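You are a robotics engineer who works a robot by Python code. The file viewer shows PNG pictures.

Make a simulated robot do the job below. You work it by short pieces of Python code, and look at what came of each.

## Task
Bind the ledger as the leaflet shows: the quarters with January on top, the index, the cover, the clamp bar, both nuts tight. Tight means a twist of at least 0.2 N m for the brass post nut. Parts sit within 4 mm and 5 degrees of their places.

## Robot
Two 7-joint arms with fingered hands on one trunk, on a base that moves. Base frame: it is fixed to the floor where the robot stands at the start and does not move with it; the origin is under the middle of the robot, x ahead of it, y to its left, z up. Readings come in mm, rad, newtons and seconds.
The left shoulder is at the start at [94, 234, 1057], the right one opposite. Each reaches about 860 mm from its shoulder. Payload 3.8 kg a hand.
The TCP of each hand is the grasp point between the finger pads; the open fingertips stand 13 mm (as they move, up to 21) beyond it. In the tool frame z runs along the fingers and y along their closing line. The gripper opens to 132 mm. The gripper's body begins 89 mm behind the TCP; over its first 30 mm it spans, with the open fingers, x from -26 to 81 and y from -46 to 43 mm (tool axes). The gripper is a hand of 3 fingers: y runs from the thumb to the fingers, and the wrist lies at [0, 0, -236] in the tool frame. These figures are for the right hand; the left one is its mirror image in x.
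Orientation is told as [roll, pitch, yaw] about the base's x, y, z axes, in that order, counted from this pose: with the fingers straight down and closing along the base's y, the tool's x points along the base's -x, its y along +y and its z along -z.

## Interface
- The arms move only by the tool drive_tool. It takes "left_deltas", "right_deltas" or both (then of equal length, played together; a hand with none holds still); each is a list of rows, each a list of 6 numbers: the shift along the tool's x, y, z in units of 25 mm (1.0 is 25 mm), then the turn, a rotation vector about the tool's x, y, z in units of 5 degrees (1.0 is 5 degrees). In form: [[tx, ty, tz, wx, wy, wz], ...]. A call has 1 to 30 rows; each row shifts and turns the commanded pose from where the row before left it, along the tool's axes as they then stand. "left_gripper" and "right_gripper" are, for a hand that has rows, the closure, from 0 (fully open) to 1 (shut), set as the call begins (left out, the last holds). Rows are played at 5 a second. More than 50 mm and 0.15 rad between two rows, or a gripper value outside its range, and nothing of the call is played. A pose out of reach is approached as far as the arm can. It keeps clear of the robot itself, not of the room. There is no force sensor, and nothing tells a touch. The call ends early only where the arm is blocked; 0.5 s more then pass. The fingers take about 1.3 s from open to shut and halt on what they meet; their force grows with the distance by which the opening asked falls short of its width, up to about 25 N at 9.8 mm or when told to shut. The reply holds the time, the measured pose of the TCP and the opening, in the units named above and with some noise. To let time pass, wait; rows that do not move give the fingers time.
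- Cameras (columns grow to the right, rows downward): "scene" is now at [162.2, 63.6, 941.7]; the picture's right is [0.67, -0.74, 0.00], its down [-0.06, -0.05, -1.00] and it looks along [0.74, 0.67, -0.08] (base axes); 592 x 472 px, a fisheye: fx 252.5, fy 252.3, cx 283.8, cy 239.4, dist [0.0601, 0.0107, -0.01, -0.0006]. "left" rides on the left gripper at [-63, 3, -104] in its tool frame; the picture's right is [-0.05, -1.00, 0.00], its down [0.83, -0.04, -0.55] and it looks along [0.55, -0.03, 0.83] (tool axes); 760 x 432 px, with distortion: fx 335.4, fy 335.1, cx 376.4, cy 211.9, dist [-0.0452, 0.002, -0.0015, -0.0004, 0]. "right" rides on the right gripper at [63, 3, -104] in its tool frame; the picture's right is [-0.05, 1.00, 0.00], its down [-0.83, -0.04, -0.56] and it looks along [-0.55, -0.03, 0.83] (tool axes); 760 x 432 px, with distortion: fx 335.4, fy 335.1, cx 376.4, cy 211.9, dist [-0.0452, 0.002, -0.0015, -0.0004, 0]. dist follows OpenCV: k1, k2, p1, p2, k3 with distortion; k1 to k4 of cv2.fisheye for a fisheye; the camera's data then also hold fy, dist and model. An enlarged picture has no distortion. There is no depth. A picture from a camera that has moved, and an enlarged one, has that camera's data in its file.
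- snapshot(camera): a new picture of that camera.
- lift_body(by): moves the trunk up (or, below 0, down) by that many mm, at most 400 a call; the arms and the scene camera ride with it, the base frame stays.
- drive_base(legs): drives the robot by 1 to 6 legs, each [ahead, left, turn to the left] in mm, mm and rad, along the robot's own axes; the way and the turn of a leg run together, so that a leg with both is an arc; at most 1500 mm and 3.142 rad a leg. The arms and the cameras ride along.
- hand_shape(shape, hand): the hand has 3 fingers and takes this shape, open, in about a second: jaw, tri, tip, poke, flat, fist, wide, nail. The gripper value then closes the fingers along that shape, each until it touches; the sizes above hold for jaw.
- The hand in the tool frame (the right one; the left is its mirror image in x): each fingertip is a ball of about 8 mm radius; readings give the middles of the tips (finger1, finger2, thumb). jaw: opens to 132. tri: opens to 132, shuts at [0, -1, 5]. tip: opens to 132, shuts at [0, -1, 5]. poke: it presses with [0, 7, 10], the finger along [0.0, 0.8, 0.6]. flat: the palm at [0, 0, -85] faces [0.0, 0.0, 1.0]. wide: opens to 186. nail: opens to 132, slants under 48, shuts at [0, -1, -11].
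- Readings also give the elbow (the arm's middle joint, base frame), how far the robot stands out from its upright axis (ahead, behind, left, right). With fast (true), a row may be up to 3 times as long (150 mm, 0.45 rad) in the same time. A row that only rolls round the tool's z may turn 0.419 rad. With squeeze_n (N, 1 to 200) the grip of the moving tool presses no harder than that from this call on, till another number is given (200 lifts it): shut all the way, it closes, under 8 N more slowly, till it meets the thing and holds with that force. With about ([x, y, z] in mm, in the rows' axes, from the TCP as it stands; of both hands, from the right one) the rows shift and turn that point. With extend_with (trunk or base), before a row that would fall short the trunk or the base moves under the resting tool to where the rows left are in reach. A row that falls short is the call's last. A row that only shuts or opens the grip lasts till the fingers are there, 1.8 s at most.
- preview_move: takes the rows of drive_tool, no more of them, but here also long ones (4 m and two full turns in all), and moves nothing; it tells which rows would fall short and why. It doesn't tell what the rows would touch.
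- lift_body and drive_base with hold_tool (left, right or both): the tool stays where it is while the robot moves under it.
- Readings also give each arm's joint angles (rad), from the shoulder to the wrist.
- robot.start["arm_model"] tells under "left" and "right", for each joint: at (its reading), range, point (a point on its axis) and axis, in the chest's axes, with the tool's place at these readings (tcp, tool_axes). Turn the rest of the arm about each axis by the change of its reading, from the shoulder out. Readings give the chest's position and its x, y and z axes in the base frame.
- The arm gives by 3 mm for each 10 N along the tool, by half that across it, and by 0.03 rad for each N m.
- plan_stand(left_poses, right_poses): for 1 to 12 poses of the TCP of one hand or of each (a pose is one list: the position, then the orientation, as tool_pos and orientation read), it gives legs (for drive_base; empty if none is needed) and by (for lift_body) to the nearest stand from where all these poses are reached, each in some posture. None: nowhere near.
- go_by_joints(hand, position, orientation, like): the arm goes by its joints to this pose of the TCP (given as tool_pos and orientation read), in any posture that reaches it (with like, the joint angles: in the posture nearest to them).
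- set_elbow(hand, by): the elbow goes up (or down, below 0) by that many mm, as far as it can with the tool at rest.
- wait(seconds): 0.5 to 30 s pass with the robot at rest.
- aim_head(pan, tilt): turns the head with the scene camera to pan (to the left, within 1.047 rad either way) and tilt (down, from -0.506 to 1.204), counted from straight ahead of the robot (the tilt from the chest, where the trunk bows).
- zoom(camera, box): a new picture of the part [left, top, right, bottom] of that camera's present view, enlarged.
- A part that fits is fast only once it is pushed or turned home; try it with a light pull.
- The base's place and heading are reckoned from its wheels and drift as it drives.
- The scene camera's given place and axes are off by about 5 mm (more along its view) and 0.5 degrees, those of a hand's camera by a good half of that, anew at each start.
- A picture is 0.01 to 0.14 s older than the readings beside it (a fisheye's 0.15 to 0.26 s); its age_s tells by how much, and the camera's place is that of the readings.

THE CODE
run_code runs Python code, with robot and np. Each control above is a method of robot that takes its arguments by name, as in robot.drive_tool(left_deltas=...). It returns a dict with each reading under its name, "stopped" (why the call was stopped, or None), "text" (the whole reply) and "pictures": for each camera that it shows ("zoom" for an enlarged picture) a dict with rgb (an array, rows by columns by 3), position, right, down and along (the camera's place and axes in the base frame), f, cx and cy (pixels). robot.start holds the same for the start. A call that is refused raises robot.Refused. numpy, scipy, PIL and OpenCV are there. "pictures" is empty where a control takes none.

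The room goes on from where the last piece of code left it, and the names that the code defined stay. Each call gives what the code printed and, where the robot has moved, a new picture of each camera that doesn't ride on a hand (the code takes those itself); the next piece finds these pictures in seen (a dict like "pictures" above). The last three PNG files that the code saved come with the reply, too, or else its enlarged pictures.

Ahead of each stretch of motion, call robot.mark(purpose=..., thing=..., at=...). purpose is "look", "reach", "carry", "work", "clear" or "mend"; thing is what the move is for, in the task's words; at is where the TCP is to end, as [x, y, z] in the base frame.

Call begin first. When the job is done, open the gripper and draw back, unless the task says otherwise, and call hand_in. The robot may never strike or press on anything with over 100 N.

Request:
begin()

```text
The code runs in /workdir/runs/start0.
time_s: 0.0
left_tool_pos: [508.0, 254.4, 1047.9]
left_orientation: [0.0, 0.001, 0.002]
left_opening: 131.6
left_shape: jaw
left_fingertips: [[-12.3, 73.9, 5.1], [12.4, 73.7, 4.9], [-0.1, -75.0, 4.0]]
left_joint angles: [2.149, 1.302, -1.004, 1.613, -1.276, 2.011, -0.665]
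left_elbow: [322.0, 443.2, 1150.0]
right_tool_pos: [349.6, -125.3, 1089.0]
right_orientation: [0.001, 0.0, 0.001]
right_opening: 132.0
right_shape: jaw
right_fingertips: [[12.0, 74.3, 5.7], [-11.7, 74.7, 4.8], [0.0, -74.4, 4.3]]
right_joint angles: [2.304, 1.103, -0.82, 2.004, 2.227, -2.011, 0.087]
right_elbow: [349.6, -386.6, 1182.0]
trunk travel left (down, up): [-350.0, 132.0]
robot x, y, heading: [-2.5, 1.7, -0.002]
stands out: [595.0, 280.0, 517.0, 461.0]
chest position: [46.6, -0.4, 1049.3]
chest axes: [[0.874, 0.0, -0.4859], [0.0, 1.0, 0.0], [0.4859, 0.0, 0.874]]
head pan, tilt: [0.731, 0.077]
at 0 s; pictures: scene
```

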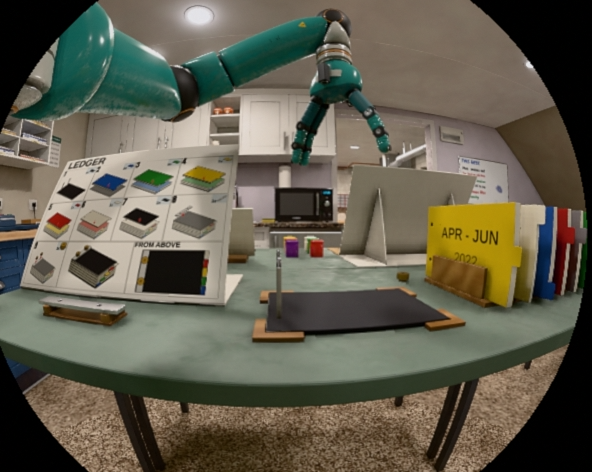

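```python
print(robot.start.keys())
print(robot.start['text'])
for k,v in robot.start['pictures'].items():
    print(k,{a:b for a,b in v.items() if a!='rgb'})
from PIL import Image
def save(p,name):
    Image.fromarray(np.asarray(p['rgb']).astype(np.uint8)).save(name)
r=robot.zoom(camera='scene',box=[10,135,250,315])
print(r['text'])
p=r['pictures']['zoom']; print(p['rgb'].shape,{a:b for a,b in p.items() if a!='rgb'})
save(p,'z1.png')
r=robot.snapshot(camera='left'); save(r['pictures']['left'],'l.png')
r=robot.snapshot(camera='right'); save(r['pictures']['right'],'r.png')
print(robot.start['arm_model'])
```

```text
dict_keys(['stopped', 'text', 'time_s', 'left_tool_pos', 'left_orientation', 'left_opening', 'left_shape', 'left_fingertips', 'left_joint angles', 'left_elbow', 'right_tool_pos', 'right_orientation', 'right_opening', 'right_shape', 'right_fingertips', 'right_joint angles', 'right_elbow', 'trunk travel left (down, up)', 'robot x, y, heading', 'stands out', 'chest position', 'chest axes', 'head pan, tilt', 'pictures', 'arm_model'])
time_s: 0.0
left_tool_pos: [508.0, 254.4, 1047.9]
left_orientation: [0.0, 0.001, 0.002]
left_opening: 131.6
left_shape: jaw
left_fingertips: [[-12.3, 73.9, 5.1], [12.4, 73.7, 4.9], [-0.1, -75.0, 4.0]]
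left_joint angles: [2.149, 1.302, -1.004, 1.613, -1.276, 2.011, -0.665]
left_elbow: [322.0, 443.2, 1150.0]
right_tool_pos: [349.6, -125.3, 1089.0]
right_orientation: [0.001, 0.0, 0.001]
right_opening: 132.0
right_shape: jaw
right_fingertips: [[12.0, 74.3, 5.7], [-11.7, 74.7, 4.8], [0.0, -74.4, 4.3]]
right_joint angles: [2.304, 1.103, -0.82, 2.004, 2.227, -2.011, 0.087]
right_elbow: [349.6, -386.6, 1182.0]
trunk travel left (down, up): [-350.0, 132.0]
robot x, y, heading: [-2.5, 1.7, -0.002]
stands out: [595.0, 280.0, 517.0, 461.0]
chest position: [46.6, -0.4, 1049.3]
chest axes: [[0.874, 0.0, -0.4859], [0.0, 1.0, 0.0], [0.4859, 0.0, 0.874]]
head pan, tilt: [0.731, 0.077]
scene {'position': array([162.2,  63.6, 941.7]), 'right': array([ 0.6681, -0.7441,  0.    ]), 'down': array([-0.0576, -0.0517, -0.997 ]), 'along': array([ 0.7419,  0.6661, -0.0775]), 'f': 252.5, 'cx': 283.8, 'cy': 239.4, 'fy': 252.3, 'dist': array([ 0.0601,  0.0107, -0.01  , -0.0006]), 'model': 'fisheye', 'age_s': 0.258}
right {'position': array([ 287.9, -122.1, 1192.4]), 'right': array([5.170e-02, 9.986e-01, 7.000e-04]), 'down': array([ 0.8305, -0.0434,  0.5553]), 'along': array([ 0.5547, -0.0282, -0.8316]), 'f': 335.4, 'cx': 376.4, 'cy': 211.9, 'fy': 335.1, 'dist': array([-0.0452,  0.002 , -0.0015, -0.0004,  0.    ]), 'model': 'radial', 'age_s': 0.101}
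left {'position': array([ 570.7,  256.2, 1152.3]), 'right': array([ 5.390e-02, -9.986e-01, -2.000e-04]), 'down': array([-0.8314, -0.0451,  0.5538]), 'along': array([-0.553 , -0.0296, -0.8327]), 'f': 335.4, 'cx': 376.4, 'cy': 211.9, 'fy': 335.1, 'dist': array([-0.0452,  0.002 , -0.0015, -0.0004,  0.    ]), 'model': 'radial', 'age_s': 0.084}
1.43 times; it has an f, cx and cy of its own
(592, 592, 3) {'position': array([162.2,  63.6, 941.7]), 'right': array([ 0.6681, -0.7441,  0.    ]), 'down': array([-0.0576, -0.0517, -0.997 ]), 'along': array([ 0.7419,  0.6661, -0.0775]), 'f': 360.8, 'cx': 640.4, 'cy': 333.2, 'age_s': 0.258}
{'left': {'at': [2.14902, 1.30184, -1.00322, 1.61356, -1.27653, 2.00992, -0.66427], 'range': [[-1.15192, 2.96706], [-0.40143, 2.56563], [-2.56563, 2.56563], [0.03491, 2.51327], [-2.86234, 2.86234], [-2.00713, 2.00713], [-3.00197, 3.00197]], 'point': [[20.0, 173.9, 0.0], [37.1, 233.6, 30.1], [80.7, 303.0, 81.4], [191.5, 444.8, 220.8], [232.0, 397.4, 298.6], [289.0, 253.4, 428.8], [315.7, 253.4, 380.8]], 'axis': [[0.0, -0.9553, -0.2955], [-0.5465, -0.2475, 0.8001], [-0.4512, -0.7178, -0.5302], [0.8401, -0.1412, -0.5237], [-0.2815, 0.7118, -0.6435], [0.6874, 0.6175, 0.3823], [-0.4862, 0.0003, 0.8738]], 'slides': [False, False, False, False, False, False, False], 'tcp': [403.9, 253.3, 222.3], 'tool_axes': [[-0.8738, -0.0013, -0.4862], [-0.001, 1.0, -0.0009], [0.4862, -0.0003, -0.8738]]}, 'right': {'at': [2.30314, 1.10287, -0.81996, 2.00364, 2.22669, -2.0101, 0.08762], 'range': [[-1.15192, 2.96706], [-0.40143, 2.56563], [-2.56563, 2.56563], [0.03491, 2.51327], [-2.86234, 2.86234], [-2.00713, 2.00713], [-3.00197, 3.00197]], 'point': [[20.0, -173.9, 0.0], [35.2, -232.9, 32.5], [85.1, -286.1, 96.0], [199.8, -388.3, 263.9], [186.6, -308.1, 321.6], [130.8, -125.6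, 389.1], [157.5, -125.6, 341.0]], 'axis': [[0.0, -0.9553, 0.2955], [0.6686, -0.2198, -0.7104], [0.5165, -0.5501, 0.6562], [-0.8538, -0.3891, 0.3459], [-0.2758, 0.9016, 0.3334], [0.8707, 0.0873, 0.4841], [0.4859, 0.0002, -0.874]], 'slides': [False, False, False, False, False, False, False], 'tcp': [245.6, -125.6, 182.5], 'tool_axes': [[-0.874, 0.0002, -0.4859], [0.0001, 1.0, 0.0003], [0.4859, 0.0002, -0.874]]}}
at 0 s; pictures: z1.png, l.png, r.png
```

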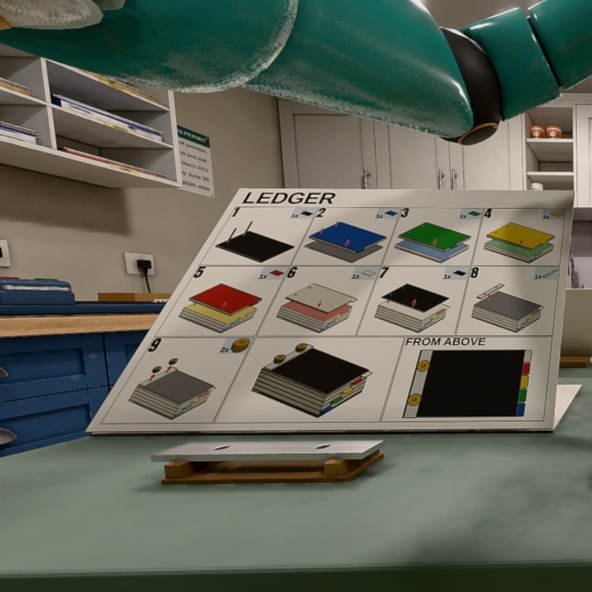

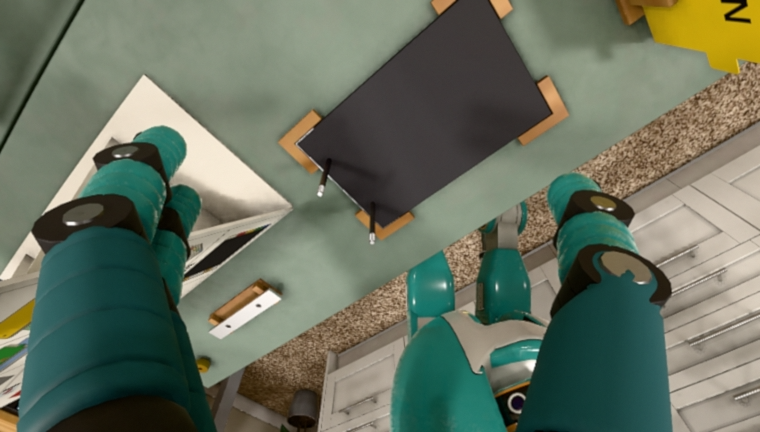

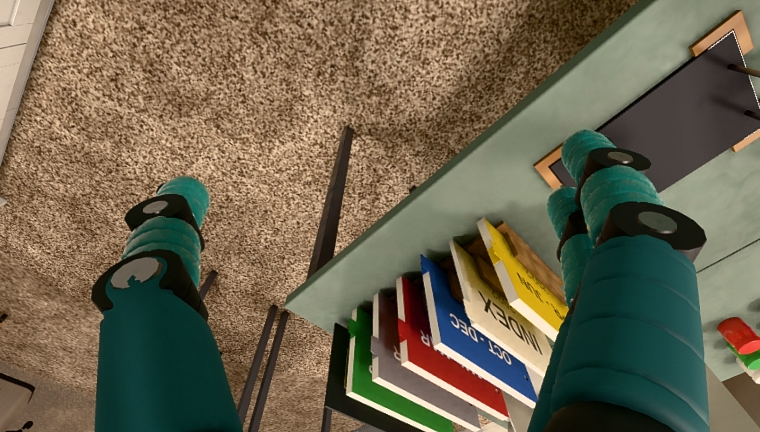

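```python
def zoom(cam,box,name):
    r=robot.zoom(camera=cam,box=box); p=r['pictures']['zoom']; save(p,name); print(name,r['text'],p['rgb'].shape,p['f'],p['cx'],p['cy']); return p
zoom('scene',[40,145,140,245],'z1.png')
zoom('scene',[130,145,240,245],'z2.png')
zoom('scene',[120,225,230,310],'z3.png')
```

```text
z1.png 3.08 times; it has an f, cx and cy of its own (592, 592, 3) 778.2 1078.2 493.2
z2.png 4.39 times; it has an f, cx and cy of its own (592, 592, 3) 1109.2 785.8 523.5
z3.png 4.37 times; it has an f, cx and cy of its own (592, 592, 3) 1104.2 830.2 152.6
at 0 s; pictures: z1.png, z2.png, z3.png
```

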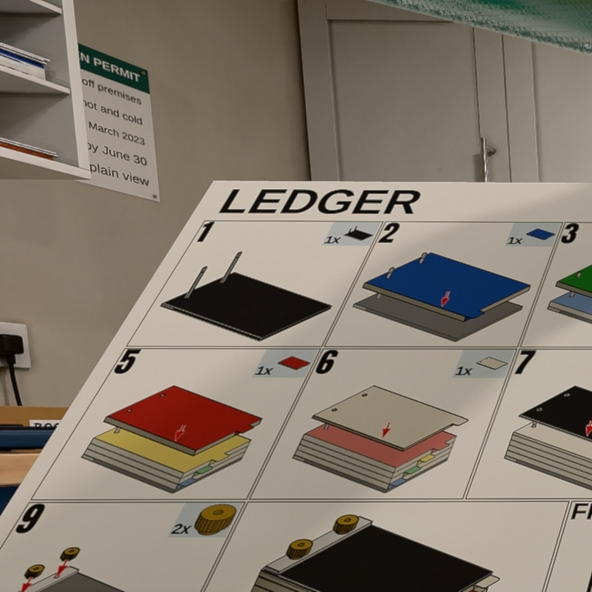

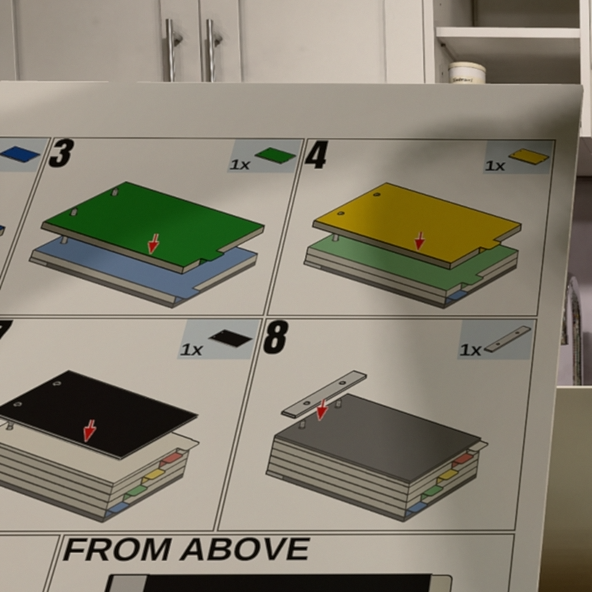

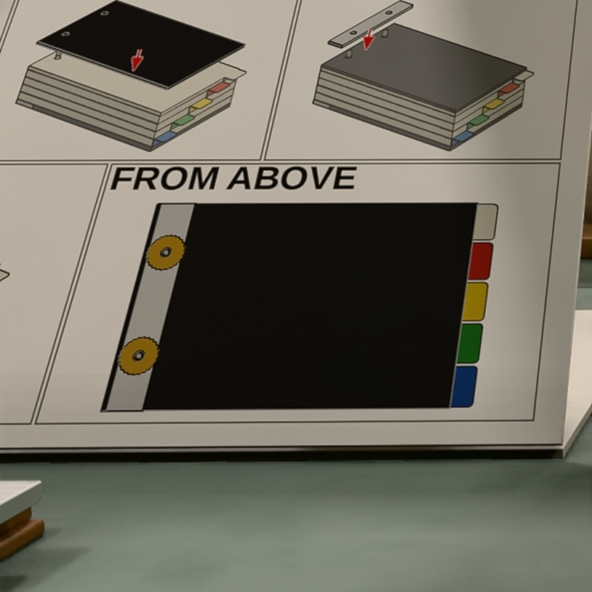

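```python
zoom('scene',[20,230,140,340],'z1.png')
zoom('scene',[415,180,592,330],'z2.png')
zoom('scene',[240,220,470,370],'z3.png')
```

```text
z1.png 2.34 times; it has an f, cx and cy of its own (592, 592, 3) 589.9 960.5 128.4
z2.png 0.55 times; it has an f, cx and cy of its own (592, 592, 3) 138.0 295.8 295.8
z3.png 2.05 times; it has an f, cx and cy of its own (592, 592, 3) 518.5 97.8 146.0
at 0 s; pictures: z1.png, z2.png, z3.png
```

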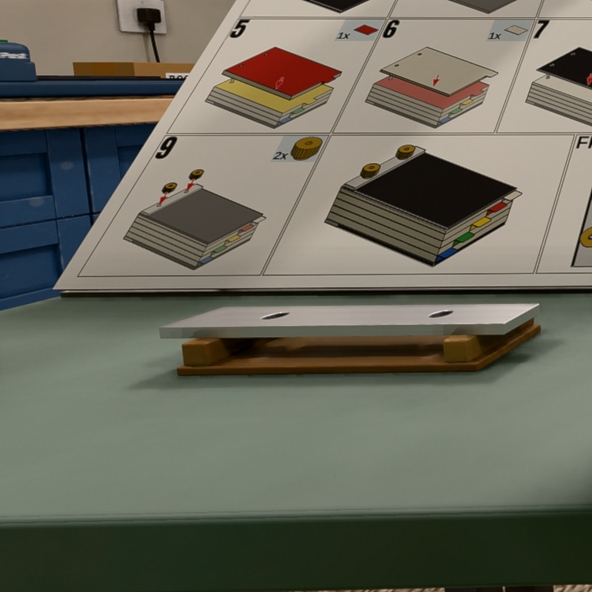

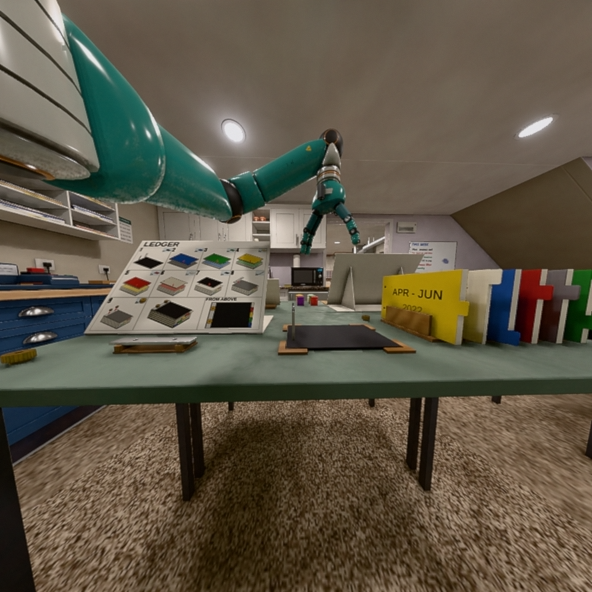

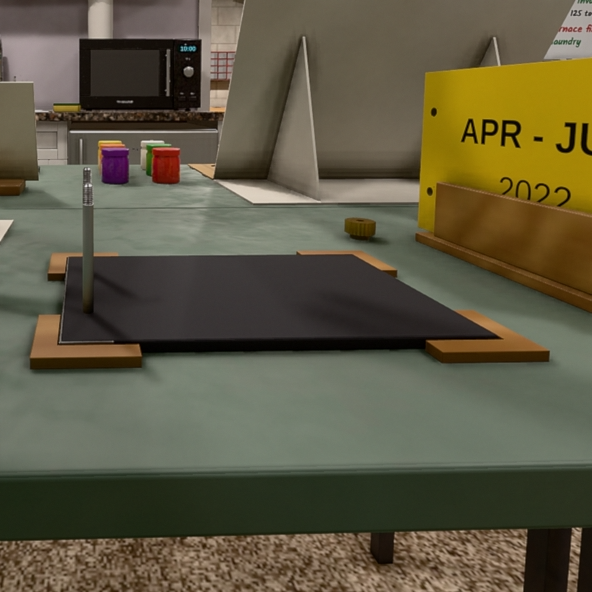

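```python
import cv2, json
from scipy.spatial.transform import Rotation as Rot
np.set_printoptions(precision=3,suppress=True,linewidth=160)
def camR(p): return np.array([p['right'],p['down'],p['along']],float).T
def ray(p,u,v):
    f=p['f']; fy=p.get('fy',f)
    K=np.array([[f,0,p['cx']],[0,fy,p['cy']],[0,0,1.]])
    m=p.get('model')
    if m=='fisheye':
        xd=(u-p['cx'])/f; yd=(v-p['cy'])/fy; td=np.hypot(xd,yd); th=td; k=p['dist']
        for _ in range(30):
            g=th*(1+k[0]*th**2+k[1]*th**4+k[2]*th**6+k[3]*th**8)-td
            dg=1+3*k[0]*th**2+5*k[1]*th**4+7*k[2]*th**6+9*k[3]*th**8
            th-=g/dg
        d=np.array([np.sin(th)*xd/max(td,1e-9),np.sin(th)*yd/max(td,1e-9),np.cos(th)])
    elif m=='radial':
        x=cv2.undistortPointsIter(np.array([[[u,v]]],float),K,np.array(p['dist'],float),None,None,(3,100,1e-9))[0,0]
        d=np.array([x[0],x[1],1.])
    else:
        d=np.array([(u-p['cx'])/f,(v-p['cy'])/fy,1.])
    d=camR(p)@d
    return np.array(p['position'],float),d/np.linalg.norm(d)
def proj(p,X):
    X=np.atleast_2d(np.array(X,float)); c=(X-np.array(p['position']))@camR(p)
    f=p['f']; fy=p.get('fy',f); m=p.get('model')
    if m=='fisheye':
        r=np.hypot(c[:,0],c[:,1]); th=np.arctan2(r,c[:,2]); k=p['dist']
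        td=th*(1+k[0]*th**2+k[1]*th**4+k[2]*th**6+k[3]*th**8)
        x=td*c[:,0]/r; y=td*c[:,1]/r
    else:
        x=c[:,0]/c[:,2]; y=c[:,1]/c[:,2]
        if m=='radial':
            k1,k2,p1,p2,k3=p['dist']; r2=x*x+y*y; s=1+k1*r2+k2*r2**2+k3*r2**3
            x,y=x*s+2*p1*x*y+p2*(r2+2*x*x), y*s+p1*(r2+2*y*y)+2*p2*x*y
    return np.stack([f*x+p['cx'],fy*y+p['cy']],1)
def onz(p,u,v,z):
    o,d=ray(p,u,v); return o+d*(z-o[2])/d[2]
def tri(*obs):
    A=np.zeros((3,3)); b=np.zeros(3); L=[]
    for p,u,v in obs:
        o,d=ray(p,u,v); M=np.eye(3)-np.outer(d,d); A+=M; b+=M@o; L.append((o,M))
    X=np.linalg.solve(A,b)
    return X,np.array([np.linalg.norm(M@(X-o)) for o,M in L])
S0=robot.start['pictures']['scene']; L0=robot.start['pictures']['left']; R0=robot.start['pictures']['right']
zl1=zoom('left',[270,90,430,250],'z1.png')
zr1=zoom('right',[310,190,560,432],'z2.png')
zr2=zoom('right',[620,0,760,160],'z3.png')
```

```text
z1.png 2.69 times; it has an f, cx and cy of its own (434, 760, 3) 902.3 451.7 331.0
z2.png 1.73 times; it has an f, cx and cy of its own (434, 760, 3) 579.8 273.8 38.1
z3.png 2.45 times; it has an f, cx and cy of its own (434, 760, 3) 823.3 -292.7 564.4
at 0 s; pictures: z1.png, z2.png, z3.png
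```

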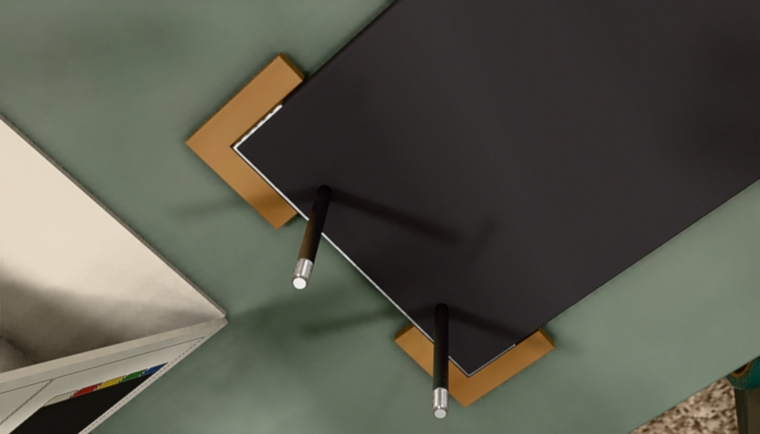

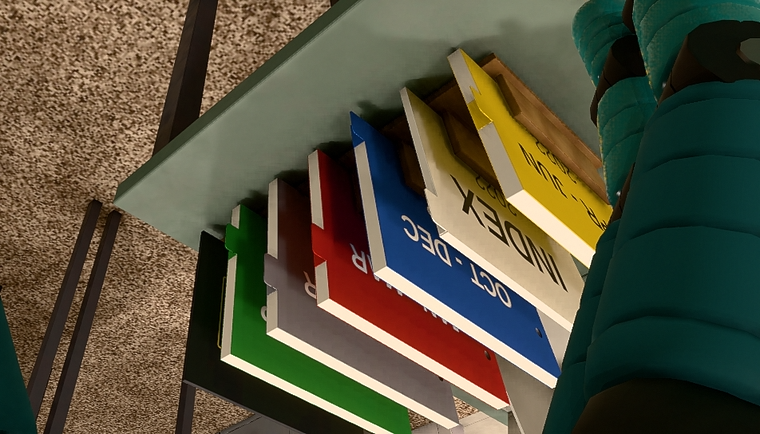

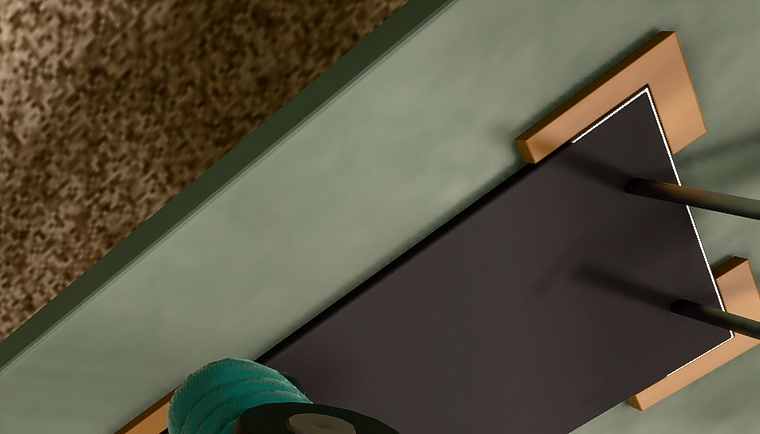

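```python
zs1=zoom('scene',[245,240,325,350],'z1.png')
zs2=zoom('scene',[380,255,480,345],'z2.png')
zl2=zoom('left',[420,0,600,160],'z3.png')
print(tri((zl1,468,375),(zr2,648,90)))
print(tri((zl1,235,148),(zr2,732,335)))
print(tri((zl1,441,308),(zr2,632,186)))
print(tri((zl1,324,190),(zr2,677,306)))
```

```text
z1.png 5.06 times; it has an f, cx and cy of its own (592, 592, 3) 1276.7 289.4 -3.2
z2.png 3.94 times; it has an f, cx and cy of its own (592, 592, 3) 995.7 -395.5 -2.1
z3.png 2.59 times; it has an f, cx and cy of its own (434, 760, 3) 867.1 22.8 568.5
(array([331.353, 236.729, 828.372]), array([1.074, 1.074]))
(array([432.575, 332.659, 826.12 ]), array([1.107, 1.107]))
(array([365.97 , 250.366, 828.146]), array([0.938, 0.938]))
(array([417.448, 298.852, 827.237]), array([1.04, 1.04]))
at 0 s; pictures: z1.png, z2.png, z3.png
```

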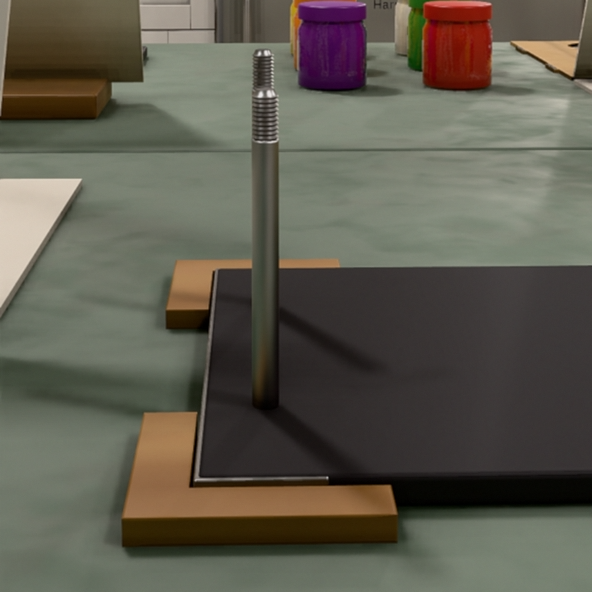

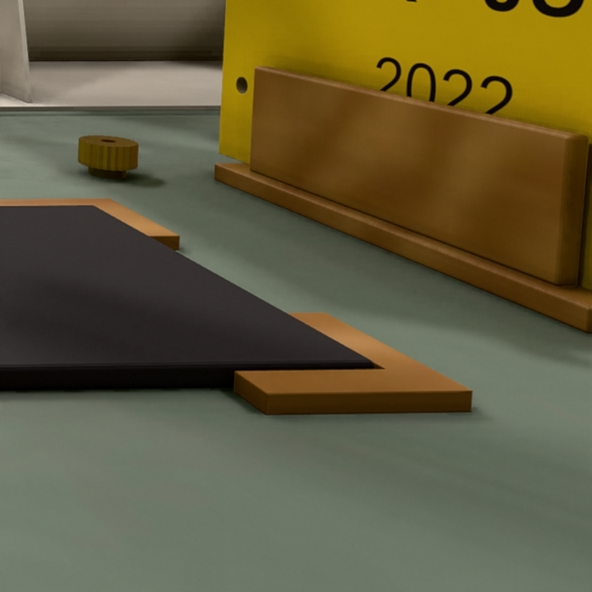

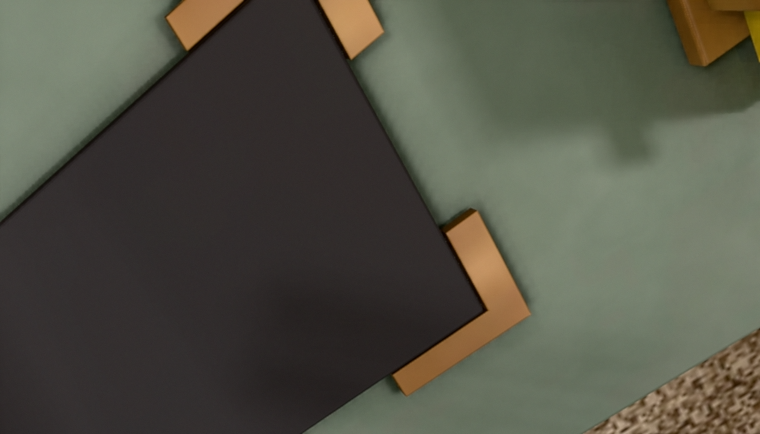

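```python
print('near-left',tri((zl1,468,375),(zr2,648,90),(zs1,196,480)), tri((zl1,468,375),(zs1,196,480)))
print('far-left',tri((zl1,235,148),(zr2,732,335),(zs1,214,269)), tri((zl1,235,148),(zs1,214,269)))
print('near-right',tri((zl2,486,310),(zs2,381,368)))
print('post1 base',tri((zl1,441,308),(zr2,632,186),(zs1,265,404)))
print('post1 tip',tri((zl1,440.5,413),(zs1,265,91)))
print('post2 tip',tri((zl1,299.5,283),(zs1,262.5,51)))
for u,v in [(468,375),(235,148),(441,308),(324,190)]: print(onz(zl1,u,v,827))
print(onz(zl2,486,310,827))
# rack top corners in right cam & scene
zs3=zoom('scene',[420,195,530,315],'z1.png')
zs4=zoom('scene',[500,195,575,315],'z2.png')
zl3=zoom('left',[600,0,760,100],'z3.png')
```

```text
near-left (array([330.706, 237.534, 827.909]), array([1.836, 0.533, 1.436])) (array([330.593, 237.304, 827.617]), array([1.618, 1.618]))
far-left (array([432.003, 333.519, 827.264]), array([2.5  , 0.717, 2.887])) (array([432.287, 333.718, 827.739]), array([2.662, 2.662]))
near-right (array([480.643,  79.211, 827.596]), array([1.65, 1.65]))
post1 base (array([365.524, 251.215, 828.352]), array([1.87 , 0.177, 1.844]))
post1 tip (array([365.091, 250.612, 898.814]), array([1.905, 1.905]))
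post2 tip (array([416.662, 299.362, 898.887]), array([2.162, 2.162]))
[331.451 236.078 827.   ]
[433.924 331.718 827.   ]
[366.163 249.82  827.   ]
[418.277 298.234 827.   ]
[480.615  77.039 827.   ]
z1.png 2.95 times; it has an f, cx and cy of its own (592, 592, 3) 746.0 -438.0 228.3
z2.png 2.64 times; it has an f, cx and cy of its own (592, 592, 3) 666.1 -717.0 222.5
z3.png 3.76 times; it has an f, cx and cy of its own (434, 760, 3) 1262.3 -838.9 865.4
at 0 s; pictures: z1.png, z2.png, z3.png
```

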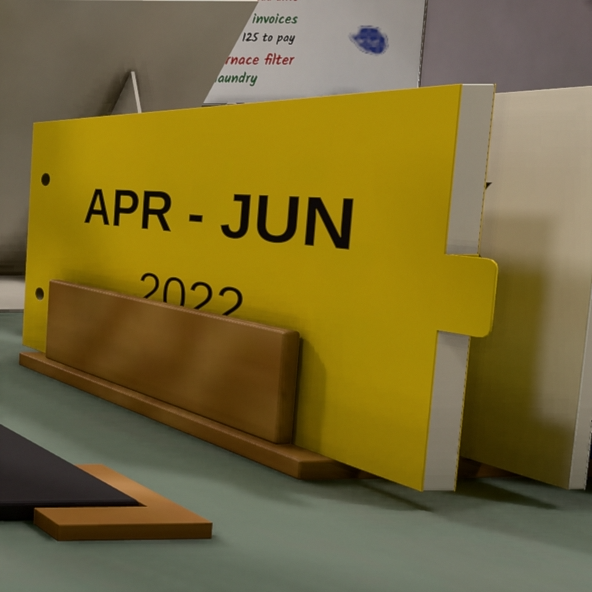

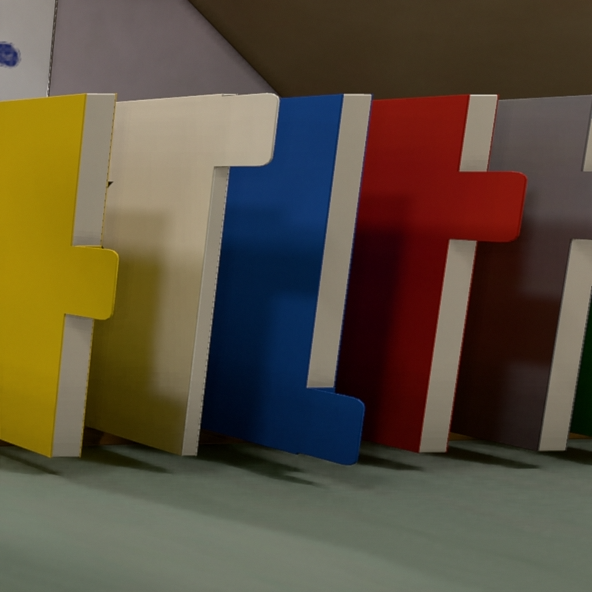

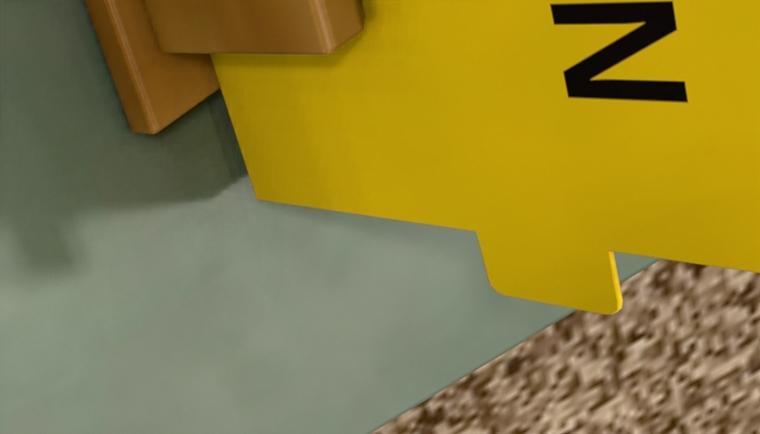

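```python
a0=np.arctan2(333.5-237.5,432-330.7); a1=np.arctan2(79.2-237.5,480.6-330.7)+np.pi/2; print(a0,a1)
H0=0.758
def uw(P):
    P=np.array(P); return np.array([np.cos(H0)*P[0]+np.sin(H0)*P[1], -np.sin(H0)*P[0]+np.cos(H0)*P[1], P[2]])
def T(*o):
    X,e=tri(*o); return uw(X),e
print('board',uw([330.7,237.5,827]),uw([432,333.5,827]),uw([480.6,79.2,827]))
print('yellow top near front',T((zr1,506,200),(zs3,461,85)))
print('yellow top near back',T((zr1,524,188),(zs3,494,85)))
print('yellow bottom near front',T((zr1,461,49),(zs3,422,490),(zl3,257,199)))
print('yellow top near front2',T((zr1,524,188),(zs3,461,85)))
print('yellow top near back2',T((zr1,506,200),(zs3,494,85)))
print('blue',T((zr1,387,266),(zs4,343,95)),T((zr1,375,274),(zs4,371,95)))
print('red',T((zr1,329,299),(zs4,469,95)),T((zr1,318,305),(zs4,496,95)))
for n,(u,v) in dict(green=(231,354),grey=(277,328),cover=(184,381),index=(447,233),bluefar=(558,378),redfar=(509,403),greyfar=(459,424)).items(): print(n,uw(onz(zr1,u,v,967)))
print('table corner',uw(onz(zr1,120,185,820)),uw(onz(zr1,340,15,820)),uw(onz(L0,440,250,820)),uw(onz(L0,300,337,820)))
print('nut L',uw(onz(L0,203,365,830)),'nut R',uw(onz(zs2,108,172,821)))
print('bar',[uw(onz(L0,u,v,838)) for u,v in [(210,332),(272,289),(281,298),(220,341)]])
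print('leaflet base',[uw(onz(L0,u,v,822)) for u,v in [(143,74),(292,208)]])
print('legs',uw(onz(R0,348,128,0)),uw(onz(R0,273,307,0)),uw(onz(R0,286,312,0)))
print('other leaflet',uw(onz(S0,357,266,820)),uw(onz(S0,425,266,820)))
print('scene legs',[uw(onz(S0,u,v,0)) for u,v in [(185,412),(399,406),(435,468),(160,470)]])
```

```text
0.7585419762614342 0.7581498798672216
board [403.433 -54.871 827.   ] [542.995 -54.795 827.   ] [ 403.465 -272.882  827.   ]
yellow top near front (array([ 408.336, -382.45 ,  968.03 ]), array([5.129, 5.129]))
yellow top near back (array([ 397.17 , -371.116,  969.661]), array([1.02, 1.02]))
yellow bottom near front (array([ 404.785, -372.297,  829.987]), array([2.328, 1.297, 2.068]))
yellow top near front2 (array([ 402.223, -370.471,  968.751]), array([1.975, 1.975]))
yellow top near back2 (array([ 403.22 , -383.111,  968.907]), array([1.995, 1.995]))
blue (array([ 401.834, -470.225,  968.807]), array([2.364, 2.364])) (array([ 401.954, -480.787,  969.012]), array([2.004, 2.004]))
red (array([ 401.67 , -520.096,  968.892]), array([2.661, 2.661])) (array([ 401.274, -529.953,  968.909]), array([2.614, 2.614]))
green [ 398.779 -619.294  967.   ]
grey [ 399.419 -571.115  967.   ]
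cover [ 398.478 -673.951  967.   ]
index [ 402.179 -425.848  967.   ]
bluefar [ 604.012 -472.432  967.   ]
redfar [ 610.688 -521.061  967.   ]
greyfar [ 611.43  -570.922  967.   ]
table corner [ 306.53  -683.946  820.   ] [ 318.513 -417.063  820.   ] [323.956 -87.454 820.   ] [317.495 186.488 820.   ]
nut L [378.681 364.052 830.   ] nut R [ 626.356 -320.045  821.   ]
bar [array([427.463, 262.855, 838.   ]), array([427.096, 116.263, 838.   ]), array([407.734, 120.516, 838.   ]), array([404.55 , 269.959, 838.   ])]
leaflet base [array([686.506,   3.311, 822.   ]), array([491.661,   8.156, 822.   ])]
legs [ 343.977 -666.314    0.   ] [  696.964 -1684.883     0.   ] [  770.372 -1669.806     0.   ]
other leaflet [ 805.052 -277.731  820.   ] [ 774.655 -468.896  820.   ]
scene legs [array([1149.655,  402.559,    0.   ]), array([1147.555, -686.59 ,    0.   ]), array([ 729.172, -671.121,    0.   ]), array([781.469, 396.89 ,  -0.   ])]
at 0 s; pictures: none, as the robot has not moved
```

```python
AM=robot.start['arm_model']
RREF=np.array([[-1,0,0],[0,1,0],[0,0,-1.]])
def ori2R(o): return Rot.from_euler('xyz',o).as_matrix()@RREF
def R2ori(R): return Rot.from_matrix(R@RREF.T).as_euler('xyz')
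def Rz(a): return Rot.from_euler('z',a).as_matrix()
def Rx(a): return Rot.from_euler('x',a).as_matrix()
def Ry(a): return Rot.from_euler('y',a).as_matrix()
def fk(h,q):
    m=AM[h]; R=np.eye(3); t=np.zeros(3); pts=[]; axs=[]
    for i in range(7):
        a=np.array(m['axis'][i]); a=a/np.linalg.norm(a); p=np.array(m['point'][i])
        pts.append(R@p+t); axs.append(R@a)
        Ri=Rot.from_rotvec(a*(q[i]-m['at'][i])).as_matrix()
        t=R@(p-Ri@p)+t; R=R@Ri
    return R@np.array(m['tcp'])+t, R@np.array(m['tool_axes']).T, np.array(pts), np.array(axs)
def ik(h,P,R,q0,cp,cR,it=150):
    Pc=cR.T@(np.array(P)-cp); Rc=cR.T@R; q=np.array(q0,float); rg=np.array(AM[h]['range']); mid=rg.mean(1); w=rg[:,1]-rg[:,0]
    for k in range(it):
        p,Rt,pts,axs=fk(h,q)
        e=np.r_[(Pc-p)/300,Rot.from_matrix(Rc@Rt.T).as_rotvec()]
        J=np.vstack([np.cross(axs,p-pts).T/300,axs.T])
        Ji=J.T@np.linalg.inv(J@J.T+1e-4*np.eye(6))
        x=2*(q-mid)/w
        dq=Ji@e+(np.eye(7)-Ji@J)@(-0.15*x**3)*(k<it-10)
        n=np.abs(dq).max()
        if n>0.2: dq*=0.2/n
        q=np.clip(q+dq,rg[:,0],rg[:,1])
    p,Rt,pts,axs=fk(h,q)
    return q,np.linalg.norm(Pc-p),np.minimum(q-rg[:,0],rg[:,1]-q).min(),cR@pts[3]+cp
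cR=np.array(robot.start['chest axes']).T; cp=np.array(robot.start['chest position'])+[0,0,132]
qL=robot.start['left_joint angles']; qR=robot.start['right_joint angles']
def show(n,r): print(n,r[0],'err %.1f margin %.2f'%(r[1],r[2]),r[3].round())
for y in (-177,-277,-477):
    show('R pick',ik('right',[470,y,950],RREF,qR,cp,cR)); show('R lift',ik('right',[470,y,1110],RREF,qR,cp,cR))
show('L place',ik('left',[473,56,835],Rz(-np.pi/2)@RREF,qL,cp,cR))
show('L bar',ik('left',[416,392,840],RREF,qL,cp,cR))
show('L nut',ik('left',[379,564,835],RREF,qL,cp,cR))
# board frame: x holes->tab, y to page top, z normal
RB0=np.array([[-1,0,0],[0,0,1],[0,1,0.]]).T
print(np.linalg.det(RB0))
RL_b=np.array([[-1,0,0],[0,1,0],[0,0,-1.]]).T   # left tool in board frame
RR_b=RB0.T@RREF
for phi,psi in [(0,0),(0,30),(30,0),(30,30),(45,30),(45,45),(60,30),(90,0),(30,45)]:
    Rb=Rz(np.radians(psi))@Rx(np.radians(phi))@RB0
    C=np.array([480,-80,1060.])
    print(phi,psi,Rb[:,2])
    show('  R',ik('right',C+Rb@[42,50,0],Rb@RR_b,qR,cp,cR))
    show('  L',ik('left',C+Rb@[-18,0,0],Rb@RL_b,ik('left',[473,56,835],Rz(-np.pi/2)@RREF,qL,cp,cR)[0],cp,cR))
```

```text
R pick [ 1.848  1.225 -1.253  2.016  1.612 -1.512 -0.354] err 0.0 margin 0.50 [ 339. -445. 1203.]
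R lift [ 2.165  1.258 -1.17   1.89   1.91  -1.768 -0.396] err 0.0 margin 0.24 [ 332. -434. 1279.]
R pick [ 1.677  1.475 -1.128  2.022  1.63  -1.496 -0.614] err 0.0 margin 0.49 [ 275. -503. 1207.]
R lift [ 2.043  1.501 -1.091  1.894  1.896 -1.804 -0.643] err 0.0 margin 0.20 [ 275. -490. 1268.]
R pick [ 1.176  1.771 -0.767  1.713  1.733 -1.417 -1.243] err 0.0 margin 0.59 [ 181. -544. 1227.]
R lift [ 1.681  1.792 -0.86   1.587  1.812 -1.836 -1.268] err 0.0 margin 0.17 [ 189. -535. 1262.]
L place [ 1.896  0.809 -1.56   1.79  -1.685  1.274 -1.722] err 0.0 margin 0.72 [ 401.  332. 1162.]
L bar [ 1.096  1.696 -0.953  2.035 -1.65   1.161 -0.87 ] err 0.0 margin 0.48 [ 189.  545. 1197.]
L nut [ 0.588  1.936 -0.75   1.703 -1.256  0.878 -1.526] err 0.0 margin 0.63 [ 143.  546. 1254.]
1.0
0 0 [0. 1. 0.]
  R [ 2.245  1.019 -1.186  1.906  1.932 -1.731 -0.131] err 0.0 margin 0.28 [ 372. -366. 1289.]
  L [ 1.847  1.045 -1.599  1.808 -2.484 -0.524 -2.397] err 0.0 margin 0.38 [ 370.  402. 1172.]
0 30 [-0.5    0.866  0.   ]
  R [ 2.228  1.076 -1.181  1.917  1.931 -1.739 -0.703] err 0.0 margin 0.27 [ 364. -383. 1286.]
  L [ 1.041  0.758 -0.685  2.214 -2.757  0.45  -2.599] err 0.0 margin 0.11 [276. 398. 965.]
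30 0 [0.    0.866 0.5  ]
  R [ 1.739  1.326 -0.739  2.07   1.992 -1.4   -0.353] err 0.0 margin 0.44 [ 311. -474. 1208.]
  L [ 1.423  0.716 -0.564  1.839 -1.539  1.112 -3.002] err 0.0 margin 0.00 [ 361.  354. 1043.]
30 30 [-0.433  0.75   0.5  ]
  R [ 1.822  1.211 -0.846  1.764  2.147 -1.638 -1.   ] err 0.0 margin 0.37 [ 339. -445. 1207.]
  L [ 1.825  1.053 -1.206  2.231 -2.317  0.735 -2.264] err 0.0 margin 0.28 [ 369.  404. 1179.]
45 30 [-0.354  0.612  0.707]
  R [ 1.578  1.168 -0.626  1.659  2.236 -1.659 -1.11 ] err 0.0 margin 0.35 [ 331. -454. 1153.]
  L [ 2.047  0.993 -1.288  2.108 -1.91   0.892 -2.44 ] err 0.0 margin 0.41 [ 384.  371. 1230.]
45 45 [-0.5    0.5    0.707]
  R [ 1.735  1.063 -0.787  1.428  2.271 -1.849 -1.378] err 0.0 margin 0.16 [ 361. -417. 1169.]
  L [ 2.089  0.926 -1.304  2.19  -2.119  1.108 -2.013] err 0.0 margin 0.32 [ 392.  349. 1236.]
60 30 [-0.25   0.433  0.866]
  R [ 1.365  1.043 -0.4    1.545  2.287 -1.725 -1.172] err 0.0 margin 0.28 [ 323. -446. 1091.]
  L [ 2.125  0.86  -1.248  1.918 -1.642  1.165 -2.6  ] err 0.0 margin 0.40 [ 399.  327. 1244.]
90 0 [0. 0. 1.]
  R [ 0.687  0.64   0.212  1.953  2.098 -1.361 -0.971] err 0.0 margin 0.56 [ 181. -414.  915.]
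  L [ 2.184  0.464 -1.15   1.344 -1.487  1.768 -3.002] err 0.0 margin 0.00 [ 412.  200. 1235.]
30 45 [-0.612  0.612  0.5  ]
  R [ 1.901  1.127 -0.935  1.599  2.175 -1.773 -1.291] err 0.0 margin 0.23 [ 358. -419. 1214.]
  L [ 1.838  0.943 -1.205  2.332 -2.56   1.11  -1.905] err 0.0 margin 0.18 [ 385.  374. 1170.]
at 0 s; pictures: none, as the robot has not moved
```

```python
tgt=Rz(H0)@np.array([0,-200,0.])
robot.mark(purpose='reach',thing='the OCT-DEC quarter in the rack',at=[float(x) for x in (Rz(H0)@np.array([350,-325,1215.]))])
r=robot.lift_body(by=128); print(r['text'])
x0,y0,h0=r['robot x, y, heading']
th=H0-h0
M=np.array([[np.sin(th)/th,-(1-np.cos(th))/th],[(1-np.cos(th))/th,np.sin(th)/th]])
al=np.linalg.solve(M,Rz(-h0)[:2,:2]@(tgt[:2]-[x0,y0])); print(al,th)
r=robot.drive_base(legs=[[float(al[0]),float(al[1]),float(th)]]); print(r['text'])
r=robot.aim_head(pan=-0.25,tilt=0.45); print(r['text']); print({a:b for a,b in r['pictures']['scene'].items() if a!='rgb'})
```

```text
time_s: 2.1
left_tool_pos: [510.0, 253.3, 1173.5]
left_orientation: [0.002, 0.004, 0.002]
left_opening: 131.6
left_shape: jaw
left_fingertips: [[-12.3, 73.9, 5.1], [12.4, 73.7, 4.9], [-0.1, -75.0, 4.0]]
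left_joint angles: [1.78, 1.063, -0.997, 1.337, -1.414, 2.0, -0.836]
left_elbow: [289.8, 412.9, 1283.3]
right_tool_pos: [352.9, -124.2, 1215.9]
right_orientation: [-0.003, 0.007, -0.001]
right_opening: 132.0
right_shape: jaw
right_fingertips: [[12.0, 74.3, 5.7], [-11.7, 74.7, 4.8], [0.0, -74.4, 4.3]]
right_joint angles: [1.897, 0.986, -0.852, 1.836, 2.075, -2.014, -0.115]
right_elbow: [295.4, -384.0, 1311.8]
trunk travel left (down, up): [-478.0, 4.0]
robot x, y, heading: [-2.3, 1.7, -0.002]
stands out: [597.0, 280.0, 484.0, 454.0]
chest position: [-10.5, 1.1, 1178.8]
chest axes: [[0.988, 0.0, -0.1543], [0.0, 1.0, -0.0001], [0.1543, 0.0001, 0.988]]
head pan, tilt: [0.731, 0.077]
[  77.547 -192.768] 0.76
time_s: 4.7
left_tool_pos: [316.9, 397.6, 1174.6]
left_orientation: [0.002, -0.003, 0.794]
left_opening: 131.6
left_shape: jaw
left_fingertips: [[-12.3, 73.9, 5.1], [12.4, 73.7, 4.9], [-0.1, -75.0, 4.0]]
left_joint angles: [1.78, 1.065, -0.995, 1.339, -1.414, 2.0, -0.834]
left_elbow: [52.1, 353.6, 1281.9]
right_tool_pos: [476.9, 19.1, 1217.5]
right_orientation: [-0.001, 0.001, 0.789]
right_opening: 132.0
right_shape: jaw
right_fingertips: [[12.0, 74.3, 5.7], [-11.7, 74.7, 4.8], [0.0, -74.4, 4.3]]
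right_joint angles: [1.899, 0.986, -0.85, 1.838, 2.077, -2.016, -0.113]
right_elbow: [621.0, -200.6, 1312.3]
trunk travel left (down, up): [-475.0, 6.0]
robot x, y, heading: [143.3, -143.9, 0.791]
stands out: [595.0, 280.0, 484.0, 454.0]
chest position: [132.3, -150.2, 1178.4]
chest axes: [[0.695, 0.7027, -0.1524], [-0.711, 0.7032, -0.0003], [0.107, 0.1085, 0.9883]]
head pan, tilt: [0.731, 0.077]
time_s: 6.4
left_tool_pos: [317.4, 397.5, 1174.4]
left_orientation: [0.004, -0.003, 0.794]
left_opening: 131.6
left_shape: jaw
left_fingertips: [[-12.3, 73.9, 5.1], [12.4, 73.7, 4.9], [-0.1, -75.0, 4.0]]
left_joint angles: [1.78, 1.065, -0.995, 1.34, -1.414, 2.0, -0.834]
left_elbow: [52.2, 348.4, 1284.7]
right_tool_pos: [476.9, 18.7, 1216.6]
right_orientation: [-0.001, 0.001, 0.789]
right_opening: 132.0
right_shape: jaw
right_fingertips: [[12.0, 74.3, 5.7], [-11.7, 74.7, 4.8], [0.0, -74.4, 4.3]]
right_joint angles: [1.899, 0.986, -0.85, 1.838, 2.077, -2.016, -0.113]
right_elbow: [618.9, -202.2, 1313.6]
trunk travel left (down, up): [-475.0, 6.0]
robot x, y, heading: [143.5, -144.0, 0.791]
stands out: [595.0, 280.0, 484.0, 454.0]
chest position: [133.4, -151.2, 1179.2]
chest axes: [[0.6947, 0.703, -0.1526], [-0.7113, 0.7029, 0.0], [0.1073, 0.1085, 0.9883]]
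head pan, tilt: [-0.25, 0.449]
Traceback (most recent call last):
  File "code9", line 9, in <module>
    r=robot.aim_head(pan=-0.25,tilt=0.45); print(r['text']); print({a:b for a,b in r['pictures']['scene'].items() if a!='rgb'})
                                                                                   ~~~~~~~~~~~~~^^^^^^^^^
KeyError: 'scene'
at 6 s; pictures: scene
```

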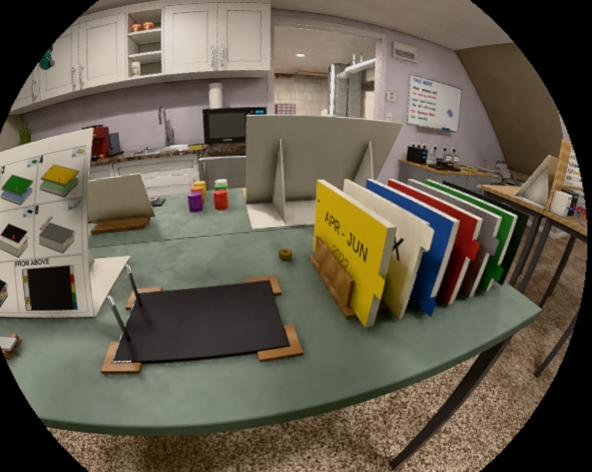

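```python
def snap(cam,name=None):
    r=robot.snapshot(camera=cam); p=r['pictures'][cam]; p['rd']={k:v for k,v in r.items() if k not in('pictures','text')}
    if name: save(p,name)
    return p
S1=snap('scene'); L1=snap('left','l.png'); R1=snap('right','r.png')
print({a:b for a,b in S1.items() if a!='rgb'})
s1a=zoom('scene',[90,245,220,380],'z1.png')
```

```text
{'position': array([ 299.6,  -16.2, 1065. ]), 'right': array([ 0.515, -0.857,  0.   ]), 'down': array([-0.372, -0.224, -0.901]), 'along': array([ 0.772,  0.464, -0.434]), 'f': 252.5, 'cx': 283.8, 'cy': 239.4, 'fy': 252.3, 'dist': array([ 0.06 ,  0.011, -0.01 , -0.001]), 'model': 'fisheye', 'age_s': 0.257, 'rd': {'stopped': None, 'taken': ''}}
z1.png 3.05 times; it has an f, cx and cy of its own (592, 592, 3) 769.9 789.6 0.4
at 6 s; pictures: l.png, r.png, z1.png
```

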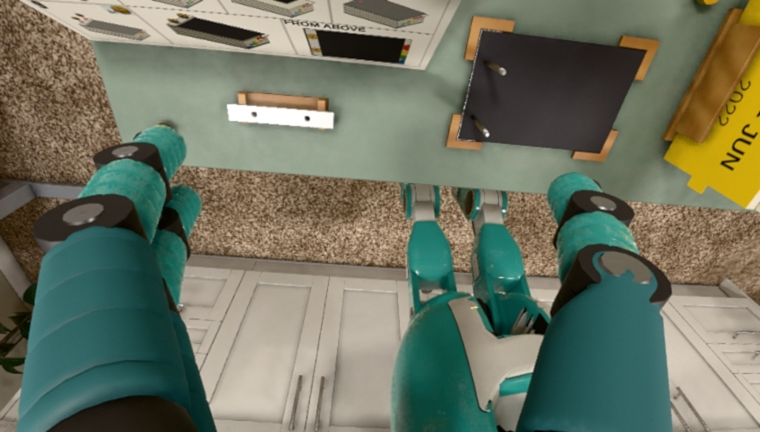

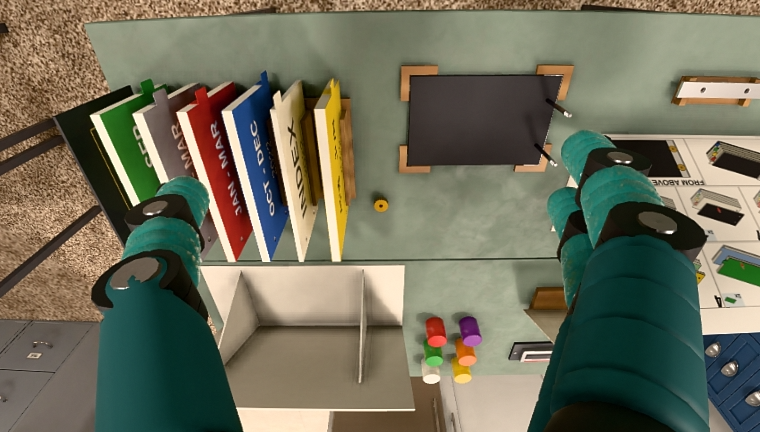

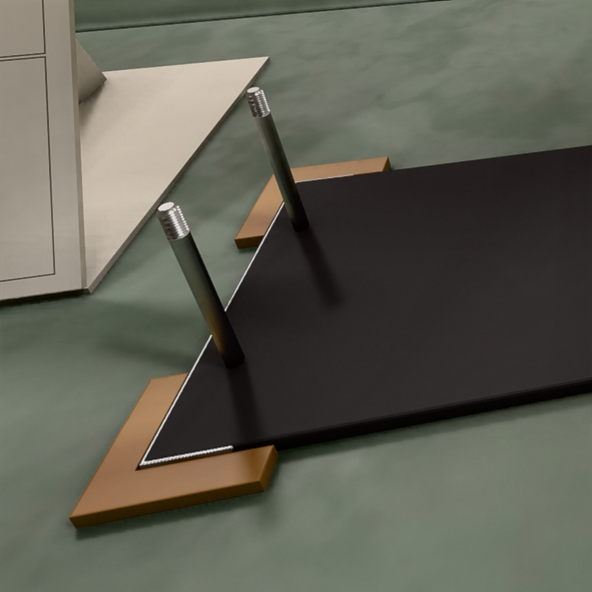

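```python
def campose(cam,n=6):
    ps=[robot.snapshot(camera=cam)['pictures'][cam] for _ in range(n)]
    pos=np.array([p['position'] for p in ps],float); Rs=Rot.from_matrix([camR(p) for p in ps])
    return pos.mean(0),Rs.mean().as_matrix(),pos.std(0),(Rs*Rs.mean().inv()).as_rotvec().std(0)
for c in ('scene','left','right'): print(c,campose(c))
r1a=zoom('right',[490,55,600,180],'z1.png')
l1a=zoom('left',[435,10,545,160],'z2.png')
r1b=zoom('right',[160,60,400,270],'z3.png')
```

```text
scene (array([ 299.6,  -16.2, 1065. ]), array([[ 0.515, -0.372,  0.772],
       [-0.857, -0.224,  0.464],
       [ 0.   , -0.901, -0.434]]), array([0., 0., 0.]), array([0., 0., 0.]))
left (array([ 360.9,  443.5, 1278.9]), array([[ 0.748, -0.552, -0.369],
       [-0.664, -0.624, -0.413],
       [-0.002,  0.553, -0.833]]), array([0., 0., 0.]), array([0., 0., 0.]))
right (array([ 431.2,  -24.1, 1320.4]), array([[-0.673,  0.615,  0.41 ],
       [ 0.74 ,  0.561,  0.371],
       [-0.002,  0.553, -0.833]]), array([0., 0., 0.]), array([0., 0., 0.]))
z1.png 3.36 times; it has an f, cx and cy of its own (434, 760, 3) 1125.3 -198.6 541.8
z2.png 2.80 times; it has an f, cx and cy of its own (434, 760, 3) 937.9 55.3 579.8
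z3.png 2.02 times; it has an f, cx and cy of its own (434, 760, 3) 676.0 579.9 314.0
at 6 s; pictures: z1.png, z2.png, z3.png
```

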